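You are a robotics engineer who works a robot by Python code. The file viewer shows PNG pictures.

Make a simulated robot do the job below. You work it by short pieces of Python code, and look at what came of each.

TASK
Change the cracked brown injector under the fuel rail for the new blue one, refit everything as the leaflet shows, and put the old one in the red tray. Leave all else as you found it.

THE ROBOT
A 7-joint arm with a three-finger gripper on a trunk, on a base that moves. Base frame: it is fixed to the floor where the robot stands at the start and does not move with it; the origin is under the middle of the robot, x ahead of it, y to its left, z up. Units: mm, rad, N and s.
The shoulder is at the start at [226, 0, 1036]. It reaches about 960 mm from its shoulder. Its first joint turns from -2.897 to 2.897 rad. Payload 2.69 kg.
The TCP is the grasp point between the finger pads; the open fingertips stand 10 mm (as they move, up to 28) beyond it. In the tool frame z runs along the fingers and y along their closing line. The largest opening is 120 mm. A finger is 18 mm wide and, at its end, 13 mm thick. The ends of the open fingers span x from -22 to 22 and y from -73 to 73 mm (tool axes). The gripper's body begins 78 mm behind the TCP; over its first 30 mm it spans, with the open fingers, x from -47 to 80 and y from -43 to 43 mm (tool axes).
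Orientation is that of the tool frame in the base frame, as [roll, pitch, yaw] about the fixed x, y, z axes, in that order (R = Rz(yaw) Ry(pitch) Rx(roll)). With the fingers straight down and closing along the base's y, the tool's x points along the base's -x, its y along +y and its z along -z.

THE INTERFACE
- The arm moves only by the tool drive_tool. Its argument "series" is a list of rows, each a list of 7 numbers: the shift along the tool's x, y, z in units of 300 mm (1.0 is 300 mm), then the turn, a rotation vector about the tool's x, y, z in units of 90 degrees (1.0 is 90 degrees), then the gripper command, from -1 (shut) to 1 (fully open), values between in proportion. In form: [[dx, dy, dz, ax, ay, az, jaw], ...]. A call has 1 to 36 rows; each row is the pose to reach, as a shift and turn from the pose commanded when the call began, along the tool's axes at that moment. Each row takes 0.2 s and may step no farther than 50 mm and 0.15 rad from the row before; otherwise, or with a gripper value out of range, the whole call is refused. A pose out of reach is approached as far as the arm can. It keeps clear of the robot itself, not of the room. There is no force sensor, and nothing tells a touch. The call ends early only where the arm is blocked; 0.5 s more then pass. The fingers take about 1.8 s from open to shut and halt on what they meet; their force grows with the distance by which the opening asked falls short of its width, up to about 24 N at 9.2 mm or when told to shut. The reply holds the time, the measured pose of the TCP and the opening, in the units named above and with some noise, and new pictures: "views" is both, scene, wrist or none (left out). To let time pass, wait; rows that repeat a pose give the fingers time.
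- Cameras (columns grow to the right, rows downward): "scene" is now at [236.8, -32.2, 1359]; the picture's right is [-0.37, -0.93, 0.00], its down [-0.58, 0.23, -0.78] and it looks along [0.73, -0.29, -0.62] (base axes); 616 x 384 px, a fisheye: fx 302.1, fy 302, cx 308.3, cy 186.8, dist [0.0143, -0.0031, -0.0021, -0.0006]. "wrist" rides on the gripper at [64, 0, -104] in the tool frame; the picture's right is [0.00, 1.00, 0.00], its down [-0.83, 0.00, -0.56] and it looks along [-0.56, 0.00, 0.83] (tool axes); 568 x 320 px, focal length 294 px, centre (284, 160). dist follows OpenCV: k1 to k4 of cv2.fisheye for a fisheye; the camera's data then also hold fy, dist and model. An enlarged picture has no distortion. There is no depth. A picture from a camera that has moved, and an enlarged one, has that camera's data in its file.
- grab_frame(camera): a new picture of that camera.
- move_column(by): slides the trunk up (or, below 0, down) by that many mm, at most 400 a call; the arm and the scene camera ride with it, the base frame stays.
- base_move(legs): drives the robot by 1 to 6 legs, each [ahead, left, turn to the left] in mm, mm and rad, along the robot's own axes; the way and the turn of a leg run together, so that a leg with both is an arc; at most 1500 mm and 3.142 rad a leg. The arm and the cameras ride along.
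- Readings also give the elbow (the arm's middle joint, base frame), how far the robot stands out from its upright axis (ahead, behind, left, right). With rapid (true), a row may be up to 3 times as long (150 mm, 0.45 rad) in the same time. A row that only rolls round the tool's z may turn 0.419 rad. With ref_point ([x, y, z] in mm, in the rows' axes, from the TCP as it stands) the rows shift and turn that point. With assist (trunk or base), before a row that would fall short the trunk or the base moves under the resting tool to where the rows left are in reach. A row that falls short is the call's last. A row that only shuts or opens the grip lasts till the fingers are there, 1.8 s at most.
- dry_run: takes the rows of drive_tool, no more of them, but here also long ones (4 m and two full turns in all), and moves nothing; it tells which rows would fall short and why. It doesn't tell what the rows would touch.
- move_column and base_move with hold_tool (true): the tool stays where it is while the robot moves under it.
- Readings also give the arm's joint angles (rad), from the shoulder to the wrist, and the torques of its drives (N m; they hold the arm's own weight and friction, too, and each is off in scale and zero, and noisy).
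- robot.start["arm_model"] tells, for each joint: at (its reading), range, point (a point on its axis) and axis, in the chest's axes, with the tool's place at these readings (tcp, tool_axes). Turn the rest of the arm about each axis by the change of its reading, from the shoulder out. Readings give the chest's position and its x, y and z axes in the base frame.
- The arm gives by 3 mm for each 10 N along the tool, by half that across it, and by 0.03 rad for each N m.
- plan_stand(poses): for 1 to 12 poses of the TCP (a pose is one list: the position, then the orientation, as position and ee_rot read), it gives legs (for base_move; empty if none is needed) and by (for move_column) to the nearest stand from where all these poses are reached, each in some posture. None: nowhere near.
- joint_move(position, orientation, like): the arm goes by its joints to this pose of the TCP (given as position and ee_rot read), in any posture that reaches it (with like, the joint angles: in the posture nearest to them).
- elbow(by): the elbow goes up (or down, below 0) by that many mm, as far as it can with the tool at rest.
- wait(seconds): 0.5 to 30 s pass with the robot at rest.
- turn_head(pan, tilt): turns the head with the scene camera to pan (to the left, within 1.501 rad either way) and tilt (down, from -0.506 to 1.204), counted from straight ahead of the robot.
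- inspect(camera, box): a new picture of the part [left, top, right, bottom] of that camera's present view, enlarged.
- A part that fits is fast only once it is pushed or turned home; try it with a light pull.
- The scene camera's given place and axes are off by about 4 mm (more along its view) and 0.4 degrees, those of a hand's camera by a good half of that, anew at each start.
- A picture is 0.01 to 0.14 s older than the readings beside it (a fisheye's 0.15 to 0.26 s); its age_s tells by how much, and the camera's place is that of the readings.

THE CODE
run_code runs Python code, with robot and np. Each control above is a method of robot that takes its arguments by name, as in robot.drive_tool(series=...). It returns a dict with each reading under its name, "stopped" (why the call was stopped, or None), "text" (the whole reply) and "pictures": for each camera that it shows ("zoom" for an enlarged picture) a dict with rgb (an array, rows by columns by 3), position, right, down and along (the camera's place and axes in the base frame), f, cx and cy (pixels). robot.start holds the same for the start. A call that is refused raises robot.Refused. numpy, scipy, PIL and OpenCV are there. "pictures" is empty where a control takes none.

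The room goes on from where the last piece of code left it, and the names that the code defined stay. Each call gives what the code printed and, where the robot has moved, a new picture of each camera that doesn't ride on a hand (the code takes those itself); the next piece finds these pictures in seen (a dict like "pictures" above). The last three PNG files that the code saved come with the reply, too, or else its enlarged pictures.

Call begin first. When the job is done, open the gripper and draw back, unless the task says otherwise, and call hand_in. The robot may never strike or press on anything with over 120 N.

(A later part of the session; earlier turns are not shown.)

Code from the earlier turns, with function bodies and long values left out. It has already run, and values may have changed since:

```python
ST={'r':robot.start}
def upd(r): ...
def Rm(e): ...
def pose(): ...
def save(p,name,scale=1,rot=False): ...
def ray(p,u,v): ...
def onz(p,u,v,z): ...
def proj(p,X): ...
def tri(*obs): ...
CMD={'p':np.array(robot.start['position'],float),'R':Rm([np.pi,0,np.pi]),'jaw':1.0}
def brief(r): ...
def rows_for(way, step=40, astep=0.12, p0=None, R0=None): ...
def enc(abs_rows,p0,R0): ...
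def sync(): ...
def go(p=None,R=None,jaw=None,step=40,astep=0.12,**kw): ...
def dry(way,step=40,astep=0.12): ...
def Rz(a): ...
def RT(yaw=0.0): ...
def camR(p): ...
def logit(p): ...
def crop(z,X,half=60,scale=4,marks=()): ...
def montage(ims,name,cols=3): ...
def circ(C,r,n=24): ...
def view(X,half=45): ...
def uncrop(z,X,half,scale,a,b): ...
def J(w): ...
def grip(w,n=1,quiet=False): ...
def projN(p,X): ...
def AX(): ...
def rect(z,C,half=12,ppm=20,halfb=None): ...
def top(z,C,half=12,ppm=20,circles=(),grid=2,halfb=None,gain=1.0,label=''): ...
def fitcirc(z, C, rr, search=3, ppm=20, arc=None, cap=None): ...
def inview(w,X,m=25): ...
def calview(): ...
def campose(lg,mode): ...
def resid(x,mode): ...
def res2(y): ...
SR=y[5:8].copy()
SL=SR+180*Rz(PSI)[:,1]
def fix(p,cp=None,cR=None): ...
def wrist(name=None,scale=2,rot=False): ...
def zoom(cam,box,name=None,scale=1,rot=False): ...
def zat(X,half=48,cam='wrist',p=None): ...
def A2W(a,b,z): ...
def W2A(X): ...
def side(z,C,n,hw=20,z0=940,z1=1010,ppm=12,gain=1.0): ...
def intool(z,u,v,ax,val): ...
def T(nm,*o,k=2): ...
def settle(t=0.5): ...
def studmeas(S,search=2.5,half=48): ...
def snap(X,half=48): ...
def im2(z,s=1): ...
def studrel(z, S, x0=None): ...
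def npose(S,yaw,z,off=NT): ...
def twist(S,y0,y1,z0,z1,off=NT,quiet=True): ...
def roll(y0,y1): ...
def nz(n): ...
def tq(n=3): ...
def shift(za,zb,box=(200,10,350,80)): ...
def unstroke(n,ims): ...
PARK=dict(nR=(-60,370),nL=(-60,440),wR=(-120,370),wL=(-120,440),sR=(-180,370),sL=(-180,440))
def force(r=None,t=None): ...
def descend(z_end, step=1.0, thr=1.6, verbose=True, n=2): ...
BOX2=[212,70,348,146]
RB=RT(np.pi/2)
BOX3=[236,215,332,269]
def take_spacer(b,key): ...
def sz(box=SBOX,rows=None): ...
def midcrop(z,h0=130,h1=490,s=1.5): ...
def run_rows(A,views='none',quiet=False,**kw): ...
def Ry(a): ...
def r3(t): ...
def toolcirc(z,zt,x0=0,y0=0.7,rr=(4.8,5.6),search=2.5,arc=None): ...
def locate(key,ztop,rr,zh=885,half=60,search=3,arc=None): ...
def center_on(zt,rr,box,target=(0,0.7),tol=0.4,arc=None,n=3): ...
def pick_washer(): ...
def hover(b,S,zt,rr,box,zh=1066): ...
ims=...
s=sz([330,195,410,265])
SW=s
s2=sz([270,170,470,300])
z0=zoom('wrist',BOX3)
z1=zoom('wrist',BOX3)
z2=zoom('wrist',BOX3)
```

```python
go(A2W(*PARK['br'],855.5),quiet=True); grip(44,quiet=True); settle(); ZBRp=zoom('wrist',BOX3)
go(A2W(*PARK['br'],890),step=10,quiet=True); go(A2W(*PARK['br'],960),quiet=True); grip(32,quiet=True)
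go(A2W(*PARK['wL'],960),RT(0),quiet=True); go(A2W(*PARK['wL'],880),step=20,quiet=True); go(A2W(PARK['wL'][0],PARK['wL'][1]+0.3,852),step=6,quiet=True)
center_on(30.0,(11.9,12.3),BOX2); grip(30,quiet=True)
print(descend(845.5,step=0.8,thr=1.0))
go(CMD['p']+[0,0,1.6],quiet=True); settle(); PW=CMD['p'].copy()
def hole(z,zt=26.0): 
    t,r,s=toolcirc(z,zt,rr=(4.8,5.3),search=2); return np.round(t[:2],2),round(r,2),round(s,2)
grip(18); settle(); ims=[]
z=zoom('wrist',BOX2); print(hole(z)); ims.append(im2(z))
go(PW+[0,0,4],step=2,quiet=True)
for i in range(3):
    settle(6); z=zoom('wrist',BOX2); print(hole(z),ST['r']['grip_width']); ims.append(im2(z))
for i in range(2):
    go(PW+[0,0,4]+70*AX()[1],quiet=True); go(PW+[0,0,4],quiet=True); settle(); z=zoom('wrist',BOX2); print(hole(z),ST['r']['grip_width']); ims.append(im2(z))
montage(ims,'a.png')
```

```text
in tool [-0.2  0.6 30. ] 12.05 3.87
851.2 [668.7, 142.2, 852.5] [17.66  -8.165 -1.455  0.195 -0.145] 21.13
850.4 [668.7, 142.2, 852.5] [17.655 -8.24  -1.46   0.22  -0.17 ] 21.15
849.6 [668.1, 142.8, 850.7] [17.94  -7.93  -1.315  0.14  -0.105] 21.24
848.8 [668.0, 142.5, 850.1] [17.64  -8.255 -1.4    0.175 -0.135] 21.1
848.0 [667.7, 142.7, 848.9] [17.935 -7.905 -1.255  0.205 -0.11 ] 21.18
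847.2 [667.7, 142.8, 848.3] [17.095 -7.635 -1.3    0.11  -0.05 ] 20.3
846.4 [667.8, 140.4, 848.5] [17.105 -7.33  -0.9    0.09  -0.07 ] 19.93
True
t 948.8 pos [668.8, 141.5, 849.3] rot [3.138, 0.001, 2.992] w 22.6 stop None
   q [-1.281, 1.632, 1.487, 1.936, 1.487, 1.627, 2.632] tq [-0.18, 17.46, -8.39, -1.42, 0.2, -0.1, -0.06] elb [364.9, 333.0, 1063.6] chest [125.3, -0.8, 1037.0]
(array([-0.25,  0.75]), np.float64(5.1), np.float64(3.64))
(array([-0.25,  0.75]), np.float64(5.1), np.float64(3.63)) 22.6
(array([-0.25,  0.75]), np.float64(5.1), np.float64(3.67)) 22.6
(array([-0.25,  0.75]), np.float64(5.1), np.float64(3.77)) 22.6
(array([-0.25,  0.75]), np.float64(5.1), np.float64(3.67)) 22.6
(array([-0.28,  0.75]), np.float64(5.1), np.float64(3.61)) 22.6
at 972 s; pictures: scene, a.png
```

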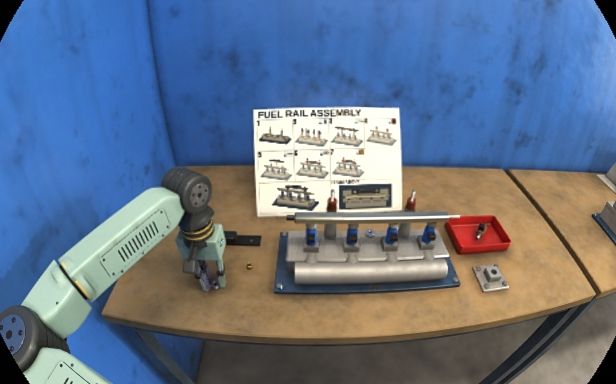

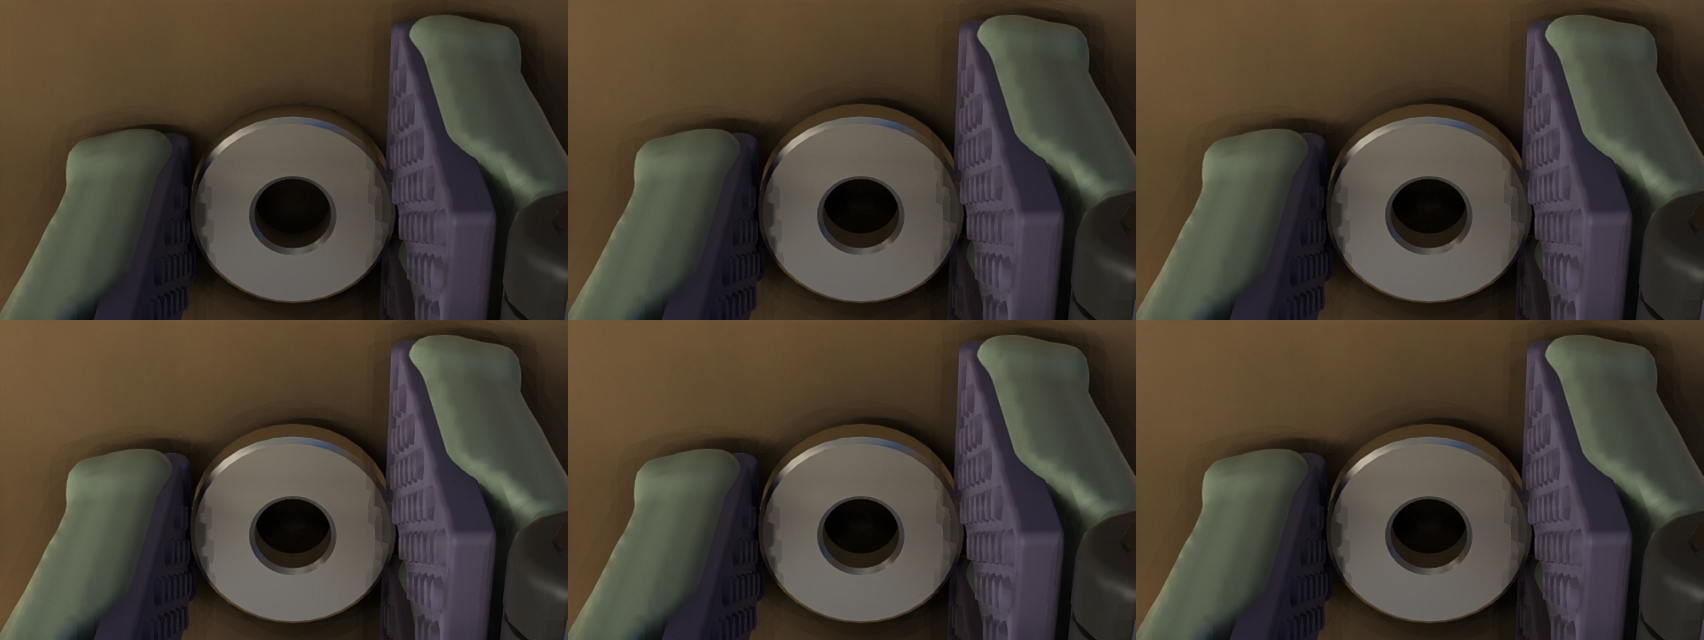

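```python
grip(10); settle(); ims=[]
z=zoom('wrist',BOX2); print(hole(z)); ims.append(im2(z))
settle(8); z=zoom('wrist',BOX2); print(hole(z),ST['r']['grip_width']); ims.append(im2(z))
for i in range(2):
    go(PW+[0,0,4]+70*AX()[1],quiet=True); go(PW+[0,0,4],quiet=True); settle(); z=zoom('wrist',BOX2); print(hole(z),ST['r']['grip_width']); 
ims.append(im2(z))
go(PW+[0,0,-0.4],step=1.5,quiet=True); settle(); grip(32,quiet=True); settle(); ims.append(im2(zoom('wrist',BOX2)))
go(PW+[0,0,30],step=8,quiet=True); go(A2W(*PARK['wL'],1060),quiet=True)
go(A2W(30,80,1060),quiet=True); go(A2W(30,80,1000),step=15,quiet=True); settle()
w=wrist('b.png',2)
C=A2W(3,77,878); z=zat(C,60); c,r,s=fitcirc(z,C,(4.8,5.3),4); print(W2A(c),r,s); ims.append(top(z,C,26,8,[(c,r)],grid=4))
montage(ims,'a.png')
```

```text
t 973.0 pos [667.9, 142.9, 853.7] rot [-3.142, -0.001, 2.992] w 22.6 stop None
   q [-1.281, 1.646, 1.489, 1.932, 1.471, 1.621, 2.635] tq [-0.15, 17.67, -8.25, -1.8, 0.22, -0.12, -0.04] elb [361.9, 331.0, 1065.4] chest [125.3, -0.8, 1037.0]
(array([-0.28,  0.75]), np.float64(5.1), np.float64(3.87))
(array([-0.28,  0.78]), np.float64(5.1), np.float64(3.76)) 22.6
(array([-0.28,  0.75]), np.float64(5.1), np.float64(3.68)) 22.6
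(array([-0.28,  0.75]), np.float64(5.1), np.float64(3.81)) 22.6
[ -0.6    77.475 878.   ] 5.174999999999998 1.0921980899608843
at 995 s; pictures: scene, b.png, a.png
```

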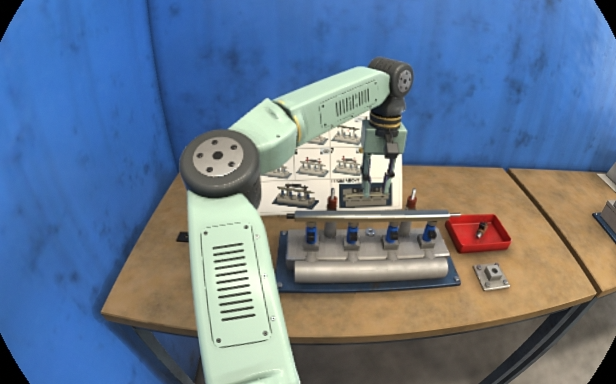

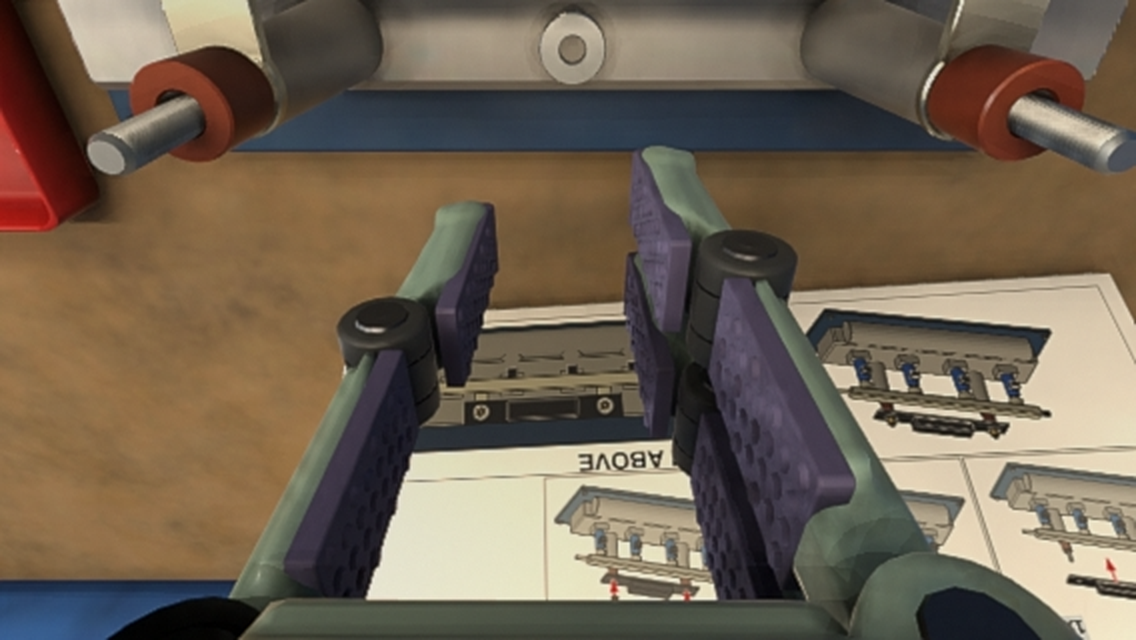

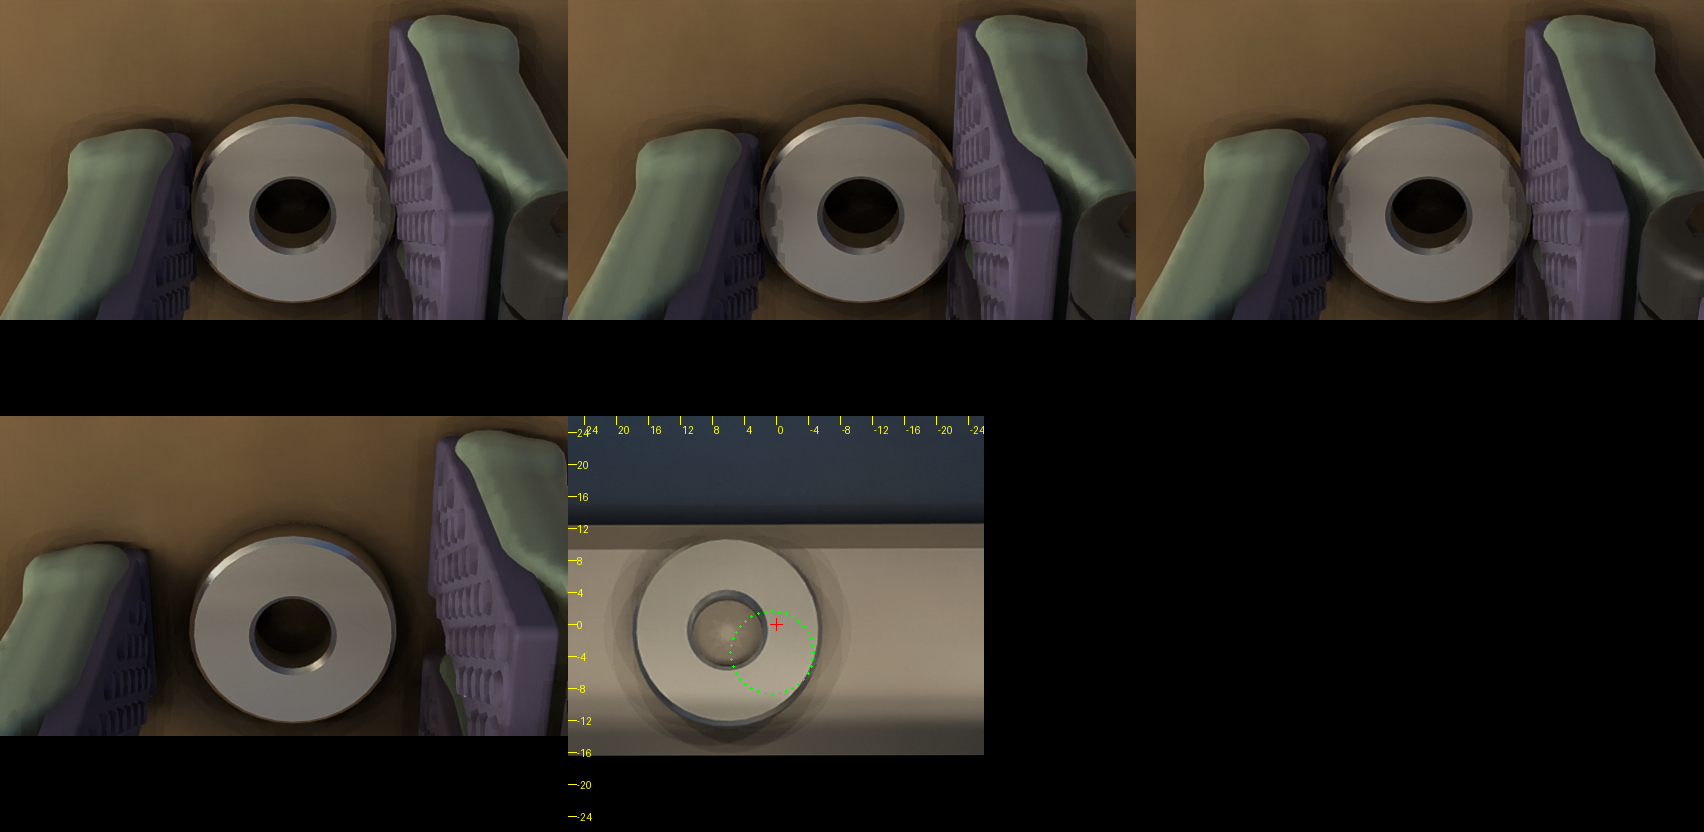

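```python
grip(30,quiet=True)
go(A2W(2.3,83.8,1060),step=15,quiet=True); roll(0,180)
dry([(A2W(2.3,83.8,900),None,None)])
go(A2W(2.3,83.8,960),step=12,quiet=True); settle()
C=A2W(2.3,83.1,878); z=zat(C,60); c,r,s=fitcirc(z,C,(4.8,5.3),3); print(W2A(c),r,s); i0=top(z,C,20,12,[(c,r)],grid=4)
go(A2W(2.3,83.8,925),step=6,quiet=True); settle(); z=zat(C,60); c2,r,s=fitcirc(z,C,(4.8,5.3),3); print(W2A(c2),r,s)
w=wrist(); s=sz([310,130,430,250])
montage([i0,im2(w),im2(s)],'a.png')
```

```text
every row is in reach
[  3.95  83.3  878.  ] 4.999999999999999 6.716423845549276
[  3.8   83.25 878.  ] 4.999999999999999 6.107530768873314
at 1005 s; pictures: scene, a.png
```

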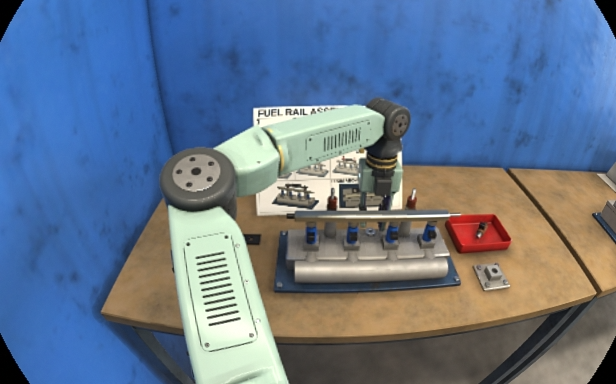

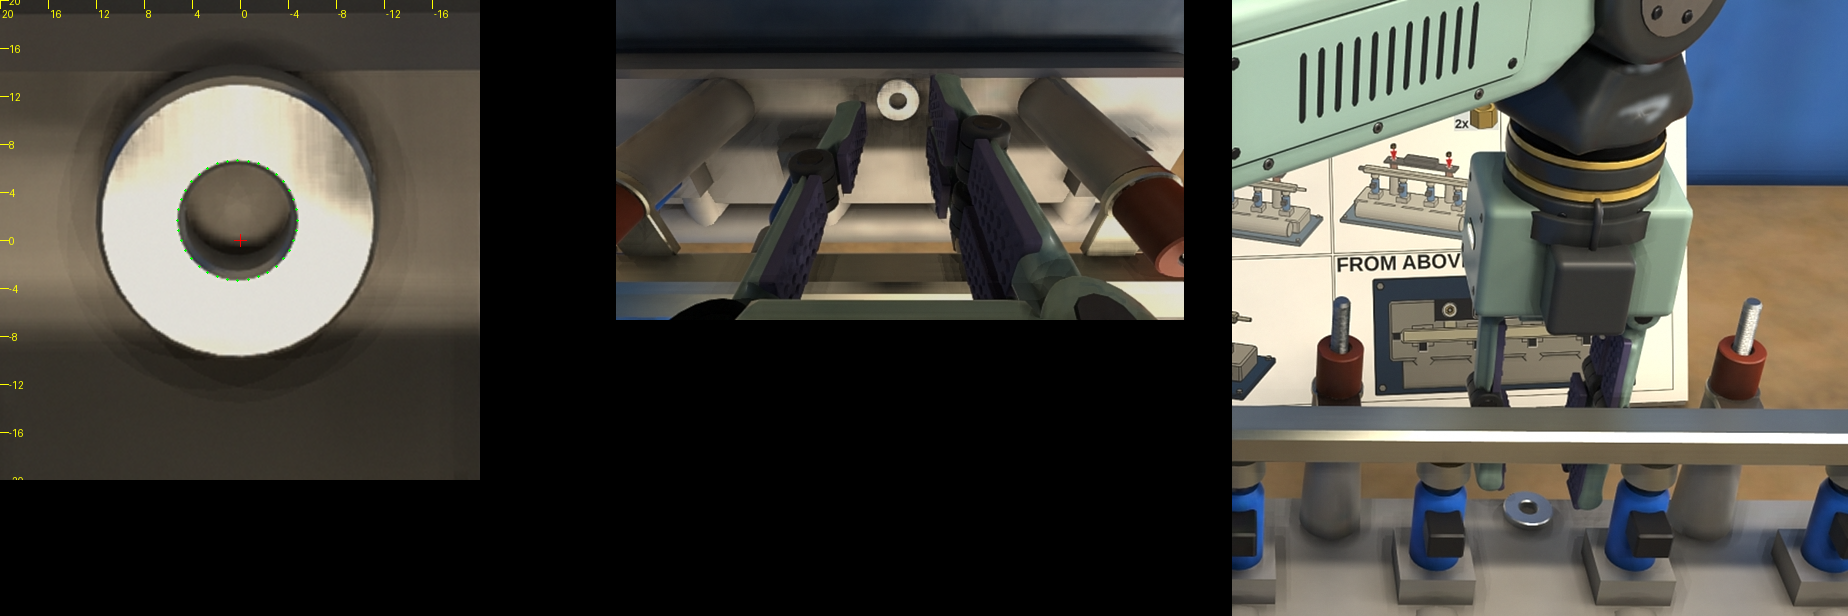

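```python
go(A2W(3.0,83.9,907),step=4,quiet=True)
center_on(31.5,(4.8,5.3),BOX2)
hit=descend(898,step=0.8,thr=1.0); print(hit)
z=zoom('wrist',BOX2); print(hole(z)); s=sz([330,170,410,250])
montage([im2(z),im2(s)],'a.png')
```

```text
in tool [ 0.15  0.5  31.5 ] 5.1 4.92
906.2 [736.2, -229.1, 907.0] [21.18  -8.15  -4.155  0.15  -0.205] 26.53
905.4 [737.9, -228.6, 906.3] [20.935 -7.99  -4.445  0.165 -0.195] 26.44
904.6 [737.9, -228.6, 906.3] [20.975 -7.945 -3.775  0.155 -0.185] 26.0
903.8 [737.9, -229.3, 905.0] [21.095 -7.95  -4.215  0.16  -0.2  ] 26.43
903.0 [737.1, -227.3, 904.1] [21.16 -7.74 -4.07  0.15 -0.21] 26.33
902.2 [736.9, -227.9, 904.1] [20.96  -8.075 -4.03   0.105 -0.17 ] 26.2
901.4 [736.9, -227.9, 904.1] [20.995 -7.6   -4.135  0.19  -0.205] 26.17
900.6 [737.3, -228.9, 903.4] [20.64  -7.475 -3.8    0.1   -0.14 ] 25.54
899.8 [737.3, -229.0, 903.4] [20.11  -7.23  -3.55   0.025 -0.085] 24.76
True
(array([-0.78,  0.7 ]), np.float64(5.12), np.float64(4.25))
at 1020 s; pictures: scene, a.png
```

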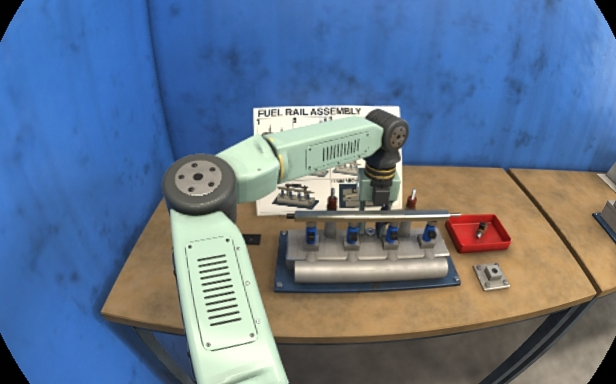

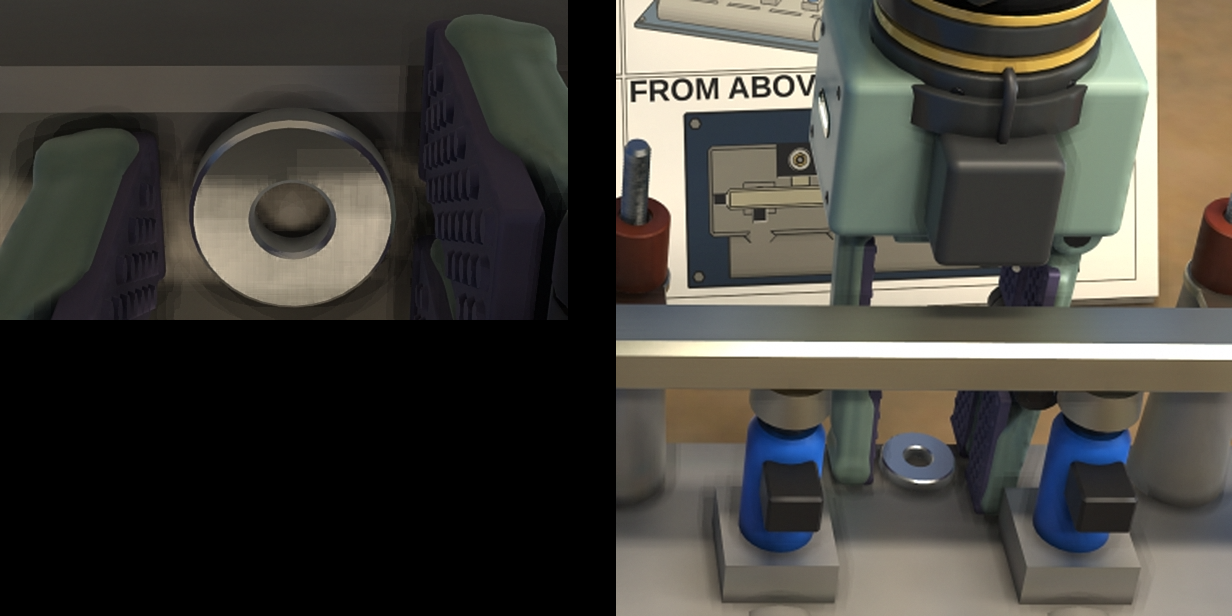

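```python
go(CMD['p']+[0,0,1.5],quiet=True); settle(); grip(18,quiet=True); grip(10); settle(); za=zoom('wrist',BOX2); print(hole(za))
p=CMD['p'].copy(); go(p+[0,0,6],step=2,quiet=True); go(np.r_[p[:2],1020],step=8,quiet=True); settle(); zb=zoom('wrist',BOX2); print(hole(zb),ST['r']['grip_width'])
def held(lo,hi):
    w=ST['r']['grip_width']
    if not lo<w<hi: raise RuntimeError(f'grip width {w}')
held(22,24.5)
PARK['wR']=(-185,84)
go(A2W(*PARK['wR'],1020),step=12,quiet=True); held(22,24.5)
go(None,RT(np.pi/2),astep=0.1,quiet=True); go(None,RT(0),astep=0.1,quiet=True); held(22,24.5)
go(A2W(*PARK['wR'],870),step=12,quiet=True); go(A2W(*PARK['wR'],852),step=5,quiet=True); held(22,24.5)
print(descend(845,thr=1.0)); zc=zoom('wrist',BOX2)
montage([im2(za),im2(zb),im2(zc)],'a.png')
```

```text
t 1022.2 pos [737.3, -228.9, 903.4] rot [3.14, 0.0, -0.15] w 23.1 stop None
   q [-0.36, 1.862, 1.606, 1.522, 1.274, 1.55, -1.005] tq [-0.32, 20.87, -8.34, -3.83, 0.16, -0.19, -0.03] elb [561.9, 88.6, 1134.0] chest [126.5, -0.5, 1032.3]
(array([-0.75,  0.73]), np.float64(5.12), np.float64(4.36))
(array([-0.93,  0.88]), np.float64(4.97), np.float64(4.55)) 22.6
851.0 [550.6, -200.3, 851.7] [15.19  -7.305 -2.495  0.125 -0.115] 19.13
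850.0 [550.7, -199.3, 852.2] [15.16  -7.785 -2.445  0.13  -0.13 ] 19.21
849.0 [551.3, -200.6, 849.8] [15.22  -7.405 -2.305  0.15  -0.155] 19.05
848.0 [552.1, -199.8, 848.4] [15.2   -7.495 -2.41   0.135 -0.12 ] 19.14
847.0 [552.1, -199.8, 848.2] [14.635 -6.485 -1.845  0.03  -0.175] 17.87
True
at 1050 s; pictures: scene, a.png
```

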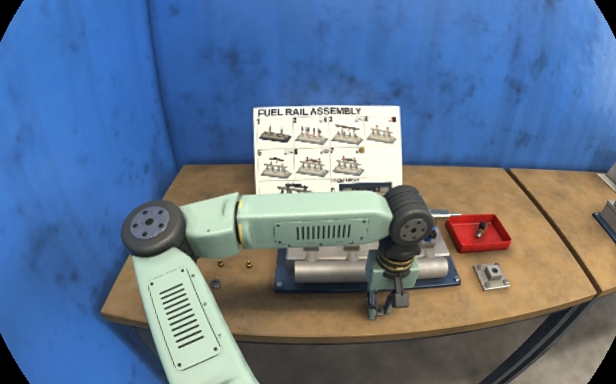

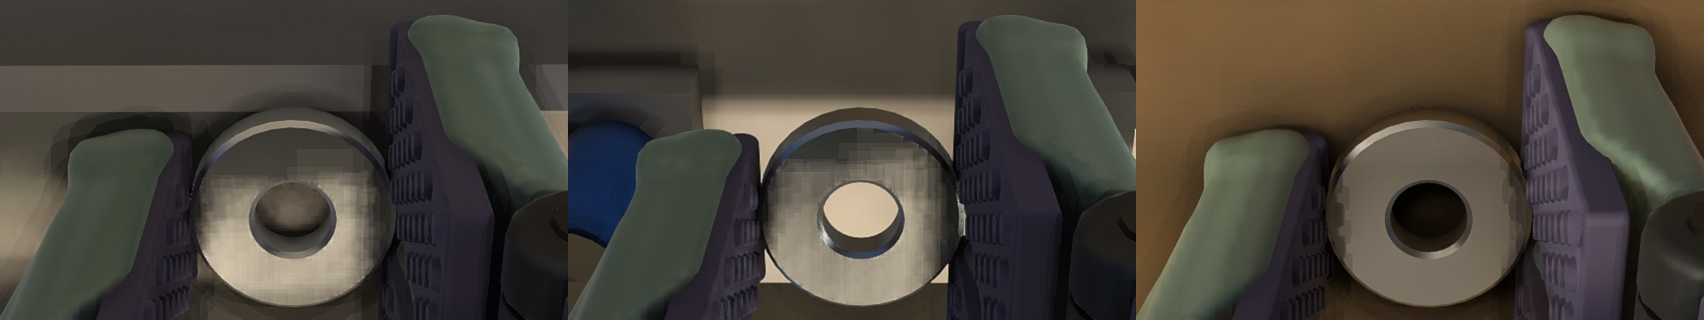

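```python
go(CMD['p']+[0,0,0.9],quiet=True); grip(32,quiet=True); settle()
go(CMD['p']+[0,0,30],step=8,quiet=True); go(A2W(*PARK['wR'],1060),quiet=True); grip(44,quiet=True)
go(A2W(*PARK['br'],1060),RB,quiet=True); go(A2W(*PARK['br'],890),step=30,quiet=True); go(A2W(*PARK['br'],855.2),step=6,quiet=True); settle()
z0=zoom('wrist',BOX3); t,r,s=toolcirc(z0,32.3,x0=-90,y0=0,rr=(4.8,5.3),search=3); print(t,r,s)
go(CMD['p']+CMD['R']@np.array([t[0]+90,0,0]),quiet=True); settle(); grip(0); settle()
p=CMD['p'].copy(); go(p+[0,0,25],step=5,quiet=True); go(np.r_[p[:2],1080],step=20,quiet=True); held(28,31)
go(A2W(0,90,1080),step=20,quiet=True); go(A2W(0,90,1050),step=6,quiet=True); settle()
z1=zoom('wrist',BOX3); z1n=zoom('wrist',[200,0,368,95]); t,r,s=toolcirc(z1,32.3,x0=-90,y0=0,rr=(4.8,5.3),search=3); print(t,r,s)
sa=sz([300,160,364,224]); sb=sz([380,160,444,224])
montage([im2(z1),im2(z1n),im2(sa),im2(sb)],'a.png',2)
```

```text
[-89.225   1.25   32.3  ] 4.7749999999999995 1.7425889536839723
t 1063.3 pos [821.3, 148.9, 855.9] rot [3.139, 0.002, -1.718] w 30.0 stop None
   q [-0.895, 1.669, 1.539, 1.297, 1.487, 1.63, 1.312] tq [0.18, 23.85, -7.63, -1.38, 0.17, -0.15, -0.06] elb [477.1, 257.9, 1071.8] chest [126.2, 0.3, 1032.6]
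[-90.125   0.3    32.3  ] 4.949999999999999 2.435308452914936
at 1074 s; pictures: scene, a.png
```

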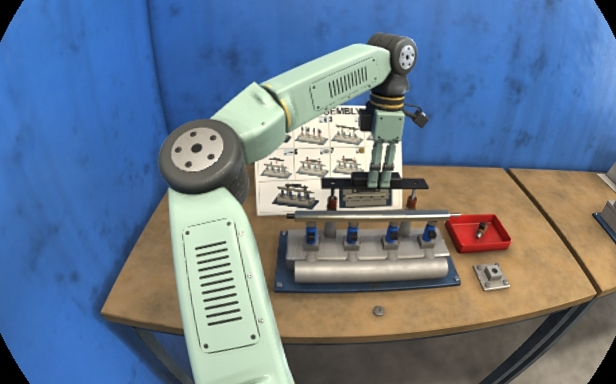

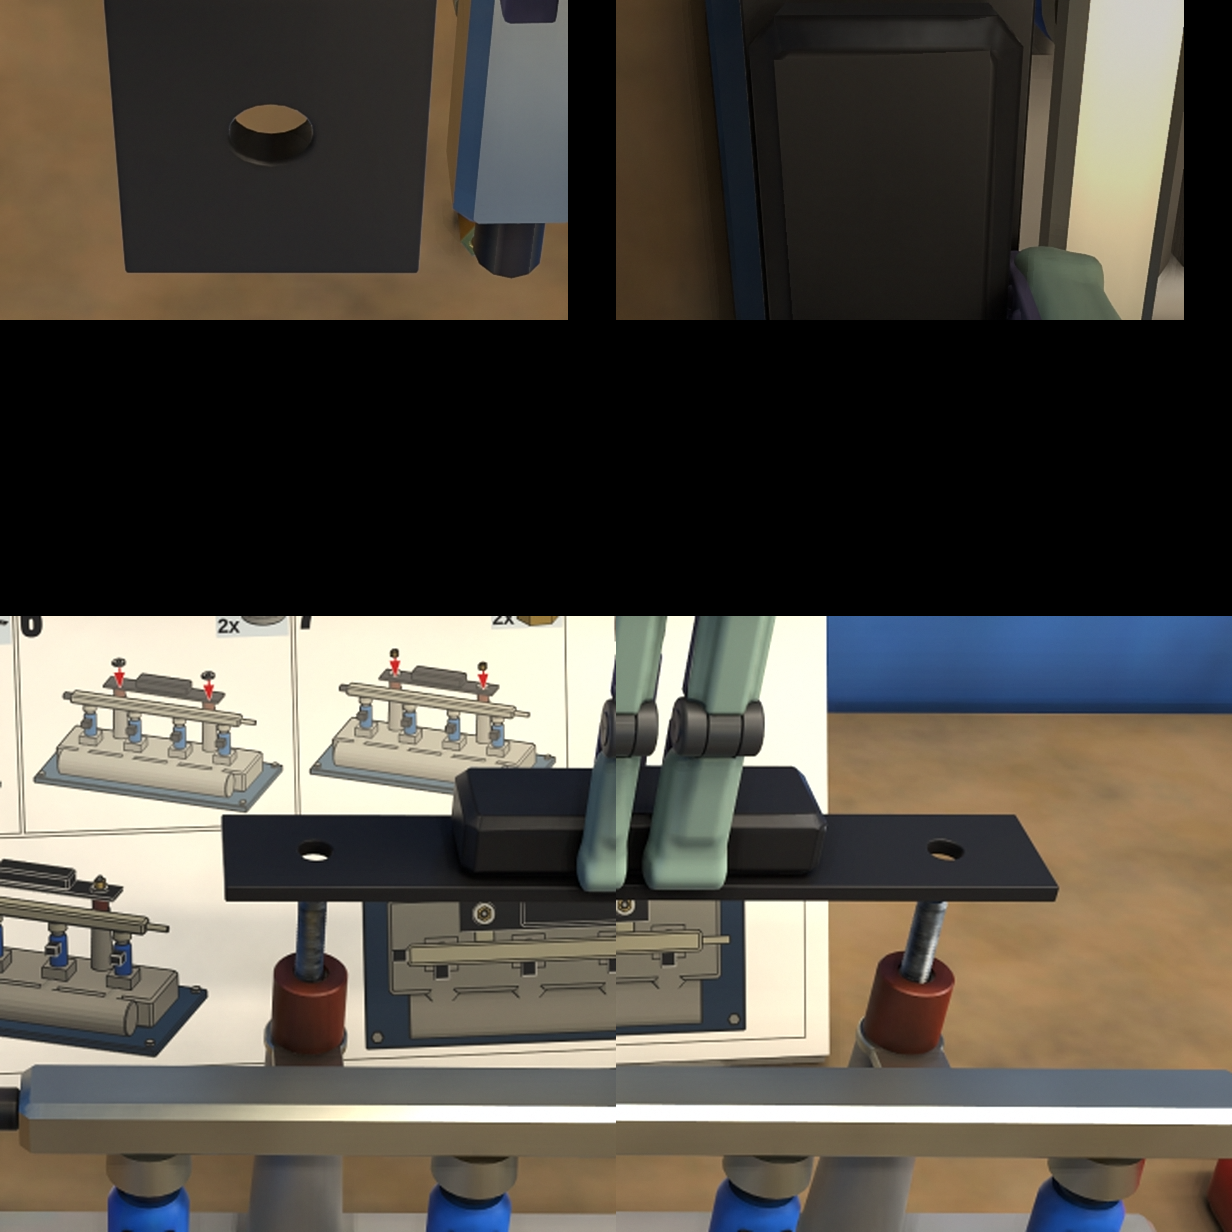

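```python
go(A2W(0.1,89.7,1043),step=3,quiet=True)
hit=descend(1031,step=2,thr=1.6); print(hit)
ims=[im2(zoom('wrist',BOX3))]
if not hit:
    go(A2W(0.0,89.8,1019),step=2,quiet=True); print(descend(1010.5,step=1.5,thr=1.6)); ims.append(im2(zoom('wrist',BOX3)))
sa=sz([300,160,364,224]); sb=sz([380,160,444,224])
montage(ims+[im2(sa),im2(sb)],'a.png',2)
```

```text
1041.0 [734.7, -222.1, 1042.6] [21.155 -7.53  -4.865  0.135 -0.16 ] 26.82
1039.0 [735.7, -223.2, 1040.1] [21.085 -7.295 -4.88   0.1   -0.12 ] 26.69
1037.0 [735.2, -222.2, 1039.1] [21.125 -7.37  -4.92   0.115 -0.09 ] 26.78
1035.0 [736.1, -222.5, 1037.0] [21.095 -7.535 -4.645  0.135 -0.13 ] 26.61
1033.0 [735.5, -223.2, 1035.1] [21.175 -7.545 -4.76   0.155 -0.14 ] 26.77
1031.0 [735.2, -221.8, 1032.3] [21.29  -7.505 -4.925  0.145 -0.165] 26.99
False
1017.5 [735.4, -222.4, 1018.8] [20.935 -7.68  -4.99   0.12  -0.125] 26.73
1016.0 [735.2, -222.3, 1018.2] [21.195 -7.82  -4.605  0.115 -0.16 ] 26.76
1014.5 [734.6, -222.9, 1017.2] [21.03  -7.65  -4.69   0.115 -0.18 ] 26.61
1013.0 [735.0, -222.1, 1015.0] [20.1   -7.15  -4.405  0.025 -0.125] 25.33
1011.5 [734.9, -222.1, 1014.9] [18.64  -6.19  -3.535 -0.065 -0.135] 22.97
True
at 1093 s; pictures: scene, a.png
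```

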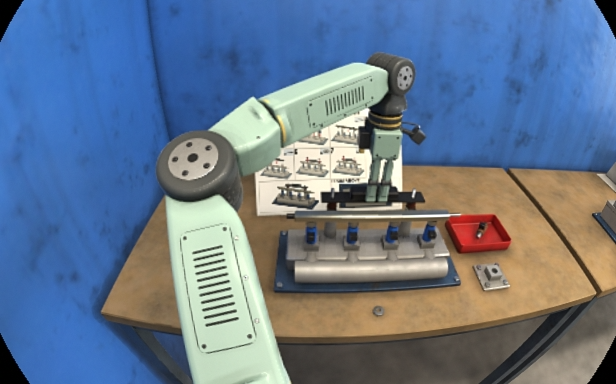

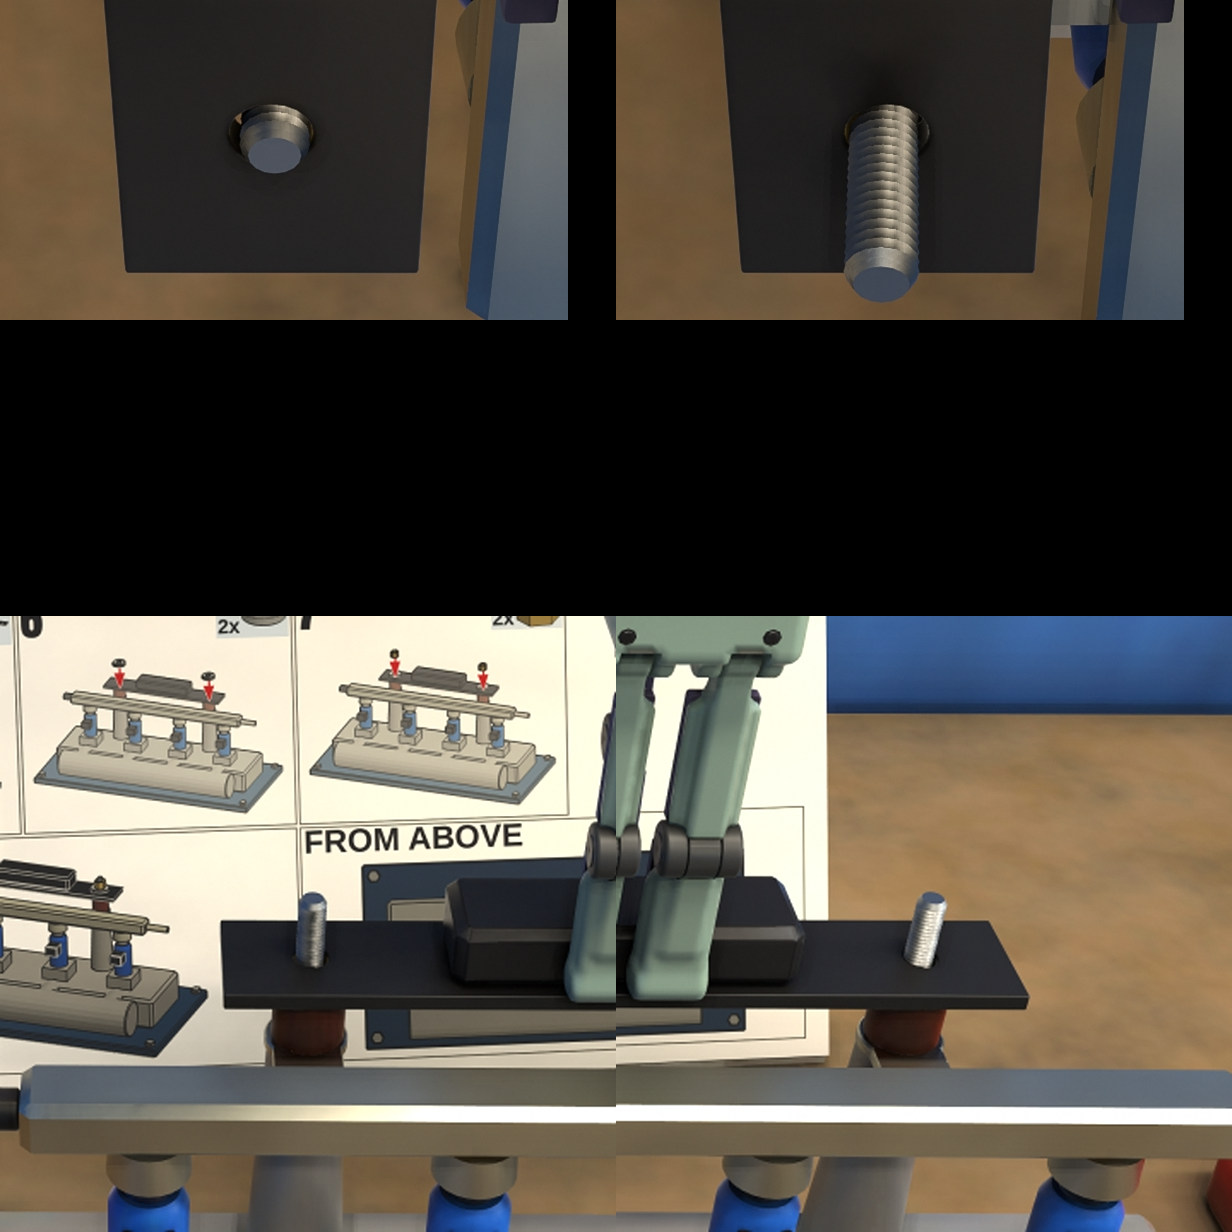

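```python
go(A2W(0.0,90.0,1013.2),quiet=True); grip(42,quiet=True); settle()
go(A2W(0,90,1060),step=10,quiet=True); grip(32,quiet=True)
def get_washer(key):
    go(A2W(*PARK[key],1060),RT(0),quiet=True); go(A2W(*PARK[key],880),step=25,quiet=True); go(A2W(PARK[key][0],PARK[key][1],852),step=6,quiet=True)
    center_on(30.0,(4.8,5.3),BOX2); grip(30,quiet=True)
    hit=descend(845,step=0.8,thr=1.0,verbose=False); print(hit,CMD['p'][2])
    go(CMD['p']+[0,0,1.5],quiet=True); settle(); grip(18,quiet=True); grip(10,quiet=True); settle(); za=zoom('wrist',BOX2); print(hole(za))
    p=CMD['p'].copy(); go(p+[0,0,6],step=2,quiet=True); go(p+[0,0,25],step=5,quiet=True); settle(); held(22,24.5)
    return [im2(za)]
def hover(b,S,zt,rr,box,lim,zh=1072):
    p=CMD['p'].copy(); go(np.r_[p[:2],1050],step=14,quiet=True); held(*lim)
    go(A2W(0,b-0.7,1050),step=14,quiet=True); held(*lim); go(A2W(0,b-0.7,zh+4),step=8,quiet=True); go(A2W(0,b-0.7,zh),step=2,quiet=True); settle(); held(*lim)
    zb=zoom('wrist',box); t,r,s=toolcirc(zb,zt,rr=rr,search=2); print('in tool',t,r,s)
    z,c,r,s=studmeas(S); print('stud',W2A(c),r,s)
    TGT=c-CMD['R']@np.r_[t[:2],0]; print('target',W2A(TGT))
    return TGT,[im2(zb),im2(z)]
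ims=get_washer('wR'); TGT,i=hover(0,SR,26.0,(4.8,5.3),BOX2,(22,24.5)); montage(ims+i,'a.png')
```

```text
in tool [-0.325  1.15  30.   ] 5.1 3.83
  in tool [-0.225  1.125 30.   ] 5.1 3.81
  in tool [ 0.025  0.625 30.   ] 5.12 3.79
True 845.6000000000004
(array([-0.35,  0.73]), np.float64(5.15), np.float64(3.63))
in tool [-0.375  0.75  26.   ] 5.149999999999999 3.459476156670939
stud [   0.       0.8   1001.627] 2.95 2.8364172566400754
target [  -0.375    0.05  1001.627]
at 1132 s; pictures: scene, a.png
```

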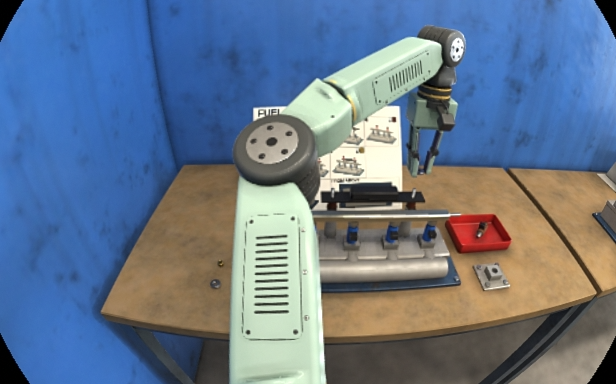

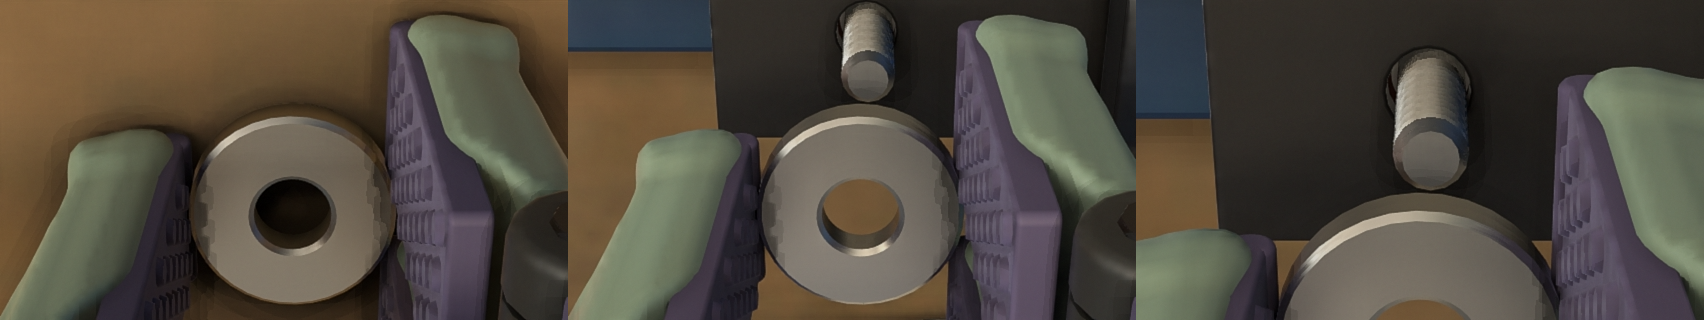

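```python
def fit_washer(b,TGT):
    ta=W2A(TGT); a0=0.6*ta[0]+0.4*-0.5; b0=0.6*ta[1]+0.4*(b-0.5)
    go(A2W(a0,b0,1036),step=5,quiet=True); settle(); ims=[im2(zoom('wrist',BOX2))]
    hit=descend(1026,step=1.25,thr=1.2); print(hit); ims.append(im2(zoom('wrist',BOX2)))
    if not hit:
        go(A2W(a0,b0,1015),step=2,quiet=True); print(descend(1008.5,step=1,thr=1.2)); ims.append(im2(zoom('wrist',BOX2)))
    return ims
montage(fit_washer(0,TGT),'a.png')
```

```text
1034.8 [721.1, -311.6, 1036.8] [22.445 -7.    -3.435  0.155 -0.145] 26.95
1033.5 [721.0, -310.6, 1035.5] [22.76 -7.03 -3.66  0.15 -0.15] 27.43
1032.2 [721.0, -312.3, 1033.7] [22.475 -7.295 -3.895  0.145 -0.13 ] 27.39
1031.0 [720.0, -311.5, 1032.2] [22.765 -7.155 -3.48   0.175 -0.105] 27.35
1029.8 [721.5, -311.1, 1030.2] [22.32  -7.045 -3.62   0.165 -0.075] 26.97
1028.5 [721.6, -311.0, 1029.8] [21.645 -6.62  -2.915 -0.13  -0.005] 25.67
True
at 1143 s; pictures: scene, a.png
```

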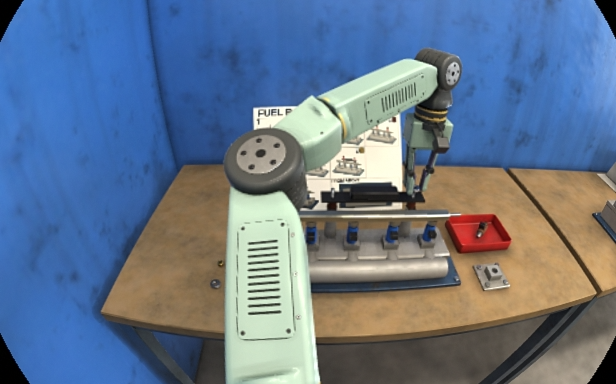

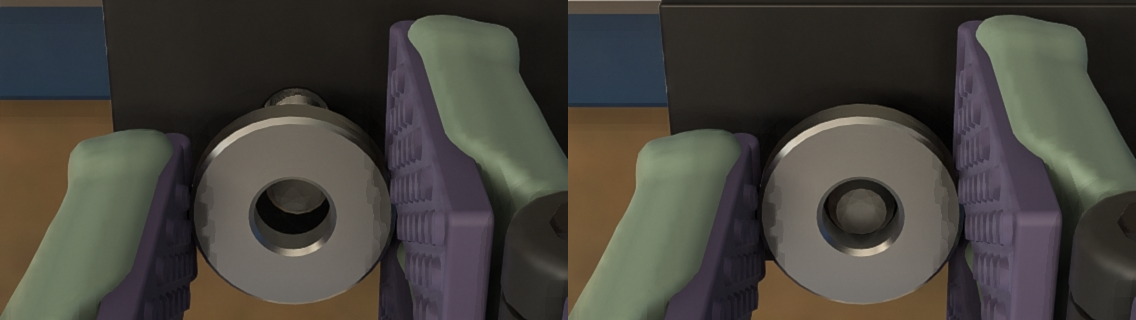

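```python
z=zoom('wrist',BOX2); c,r,s=fitcirc(z,SR,(2.85,3.1),2); print(z['cR'].T@(c-z['cp']),r,s,hole(z))
go(CMD['p']+0.6*AX()[0],quiet=True)
hit=descend(1021,step=1.25,thr=1.2); print(hit); ims=[im2(zoom('wrist',BOX2))]
if not hit:
    p=CMD['p'].copy(); p[2]=1015; go(p,step=2,quiet=True); print(descend(1008.5,step=1,thr=1.2)); ims.append(im2(zoom('wrist',BOX2)))
montage(ims,'a.png')
```

```text
[-0.075  0.795 26.873] 2.95 3.1537791541807705 (array([-0.38,  0.75]), np.float64(5.15), np.float64(4.04))
1027.2 [722.7, -310.9, 1029.0] [22.765 -6.78  -3.555  0.18  -0.13 ] 27.29
1026.0 [722.6, -311.2, 1027.1] [22.525 -6.68  -3.535  0.14  -0.105] 27.0
1024.8 [721.4, -310.6, 1026.6] [22.58  -7.115 -3.335  0.115 -0.16 ] 27.05
1023.5 [721.9, -310.5, 1024.7] [22.38  -6.89  -3.38   0.165 -0.085] 26.81
1022.2 [722.0, -311.5, 1024.0] [22.61  -7.28  -3.605  0.145 -0.08 ] 27.32
1021.0 [721.6, -310.7, 1022.5] [22.575 -7.105 -3.435  0.18  -0.15 ] 27.11
False
1014.0 [722.3, -312.3, 1015.7] [22.92  -7.12  -3.22   0.16  -0.105] 27.31
1013.0 [721.9, -311.3, 1015.1] [22.375 -7.08  -3.325  0.17  -0.115] 26.83
1012.0 [721.1, -311.1, 1014.3] [22.66  -7.115 -3.195  0.175 -0.125] 27.03
1011.0 [722.3, -310.2, 1012.6] [22.655 -7.37  -3.67   0.185 -0.11 ] 27.44
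1010.0 [722.3, -310.2, 1012.6] [22.66  -6.77  -3.15   0.185 -0.125] 26.9
1009.0 [722.2, -310.2, 1012.3] [21.085 -6.46  -2.99   0.05  -0.045] 25.12
True
at 1163 s; pictures: scene, a.png
```

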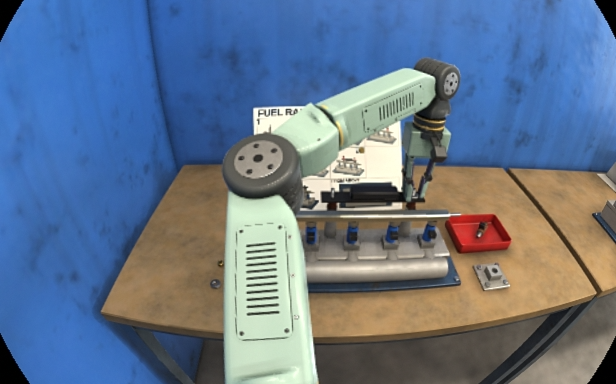

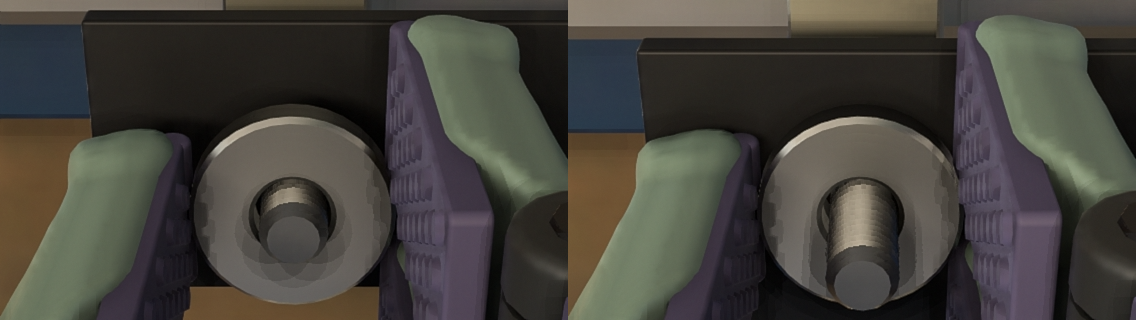

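```python
p=CMD['p'].copy(); p[2]=1011.2; go(p,quiet=True); grip(30,quiet=True); settle(); i0=im2(zoom('wrist',BOX2))
p[2]=1060; go(p,step=10,quiet=True); grip(34,quiet=True)
ims=get_washer('wL'); TGT,i=hover(180,SL,26.0,(4.8,5.3),BOX2,(22,24.5)); montage([i0]+ims+i,'a.png',2)
```

```text
in tool [-0.475  1.575 30.   ] 5.07 3.92
  in tool [-0.475  0.575 30.   ] 5.07 3.87
  in tool [ 0.55  0.55 30.  ] 5.07 3.93
True 845.6000000000004
(array([-0.38,  0.73]), np.float64(5.15), np.float64(3.68))
in tool [-0.375  0.75  26.   ] 5.149999999999999 3.4587016286625922
stud [  -0.825  180.3   1001.627] 2.95 3.4029522661188887
target [  -1.2    179.55  1001.627]
at 1202 s; pictures: scene, a.png
```

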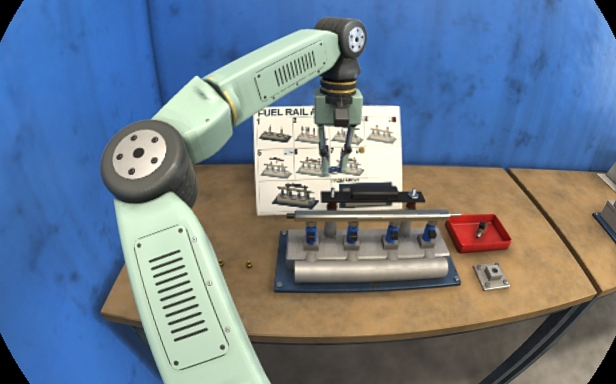

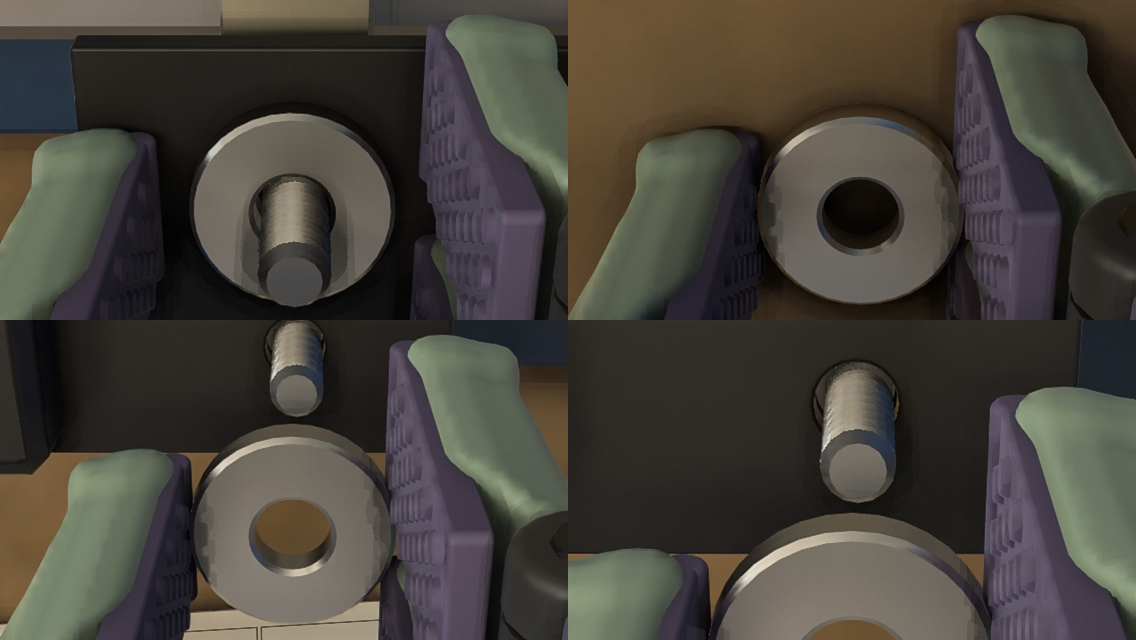

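```python
go(A2W(-0.35,179.5,1035),step=5,quiet=True); settle(); ims=[im2(zoom('wrist',BOX2))]
hit=descend(1024,step=1.25,thr=1.2); print(hit); ims.append(im2(zoom('wrist',BOX2)))
if not hit:
    p=CMD['p'].copy(); p[2]=1015; go(p,step=2,quiet=True); print(descend(1008.5,step=1,thr=1.2)); ims.append(im2(zoom('wrist',BOX2)))
montage(ims,'a.png')
```

```text
1033.8 [746.9, -133.2, 1035.2] [19.92  -7.36  -5.015  0.195 -0.1  ] 25.64
1032.5 [746.6, -134.1, 1033.9] [20.275 -7.22  -4.855  0.165 -0.12 ] 25.84
1031.2 [747.6, -132.8, 1032.9] [19.98  -7.245 -5.08   0.175 -0.13 ] 25.71
1030.0 [748.3, -133.0, 1032.7] [19.805 -7.625 -5.02   0.23  -0.19 ] 25.61
1028.8 [747.8, -133.1, 1030.8] [19.99  -7.335 -4.77   0.17  -0.125] 25.53
1027.5 [747.1, -133.5, 1029.3] [19.905 -7.425 -4.725  0.105 -0.12 ] 25.44
1026.2 [747.9, -132.7, 1029.1] [20.045 -7.345 -4.995  0.145 -0.125] 25.75
1025.0 [748.6, -134.0, 1027.2] [20.    -7.265 -4.94   0.17  -0.135] 25.64
1024.0 [748.8, -133.9, 1027.1] [19.75  -7.355 -4.875  0.145 -0.105] 25.37
False
1014.0 [748.4, -132.9, 1015.6] [19.885 -7.48  -5.085  0.16  -0.105] 25.69
1013.0 [748.5, -133.2, 1014.6] [19.765 -7.5   -4.96   0.21  -0.11 ] 25.49
1012.0 [748.1, -134.4, 1014.1] [19.9   -7.72  -4.925  0.15  -0.065] 25.66
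1011.0 [748.0, -134.4, 1014.1] [19.94  -7.025 -5.17   0.125 -0.09 ] 25.67
1010.0 [747.8, -134.3, 1010.9] [19.79  -7.61  -5.145  0.2   -0.18 ] 25.67
1009.0 [747.7, -134.3, 1010.5] [19.02  -7.05  -4.725  0.105 -0.015] 24.44
True
at 1228 s; pictures: scene, a.png
```

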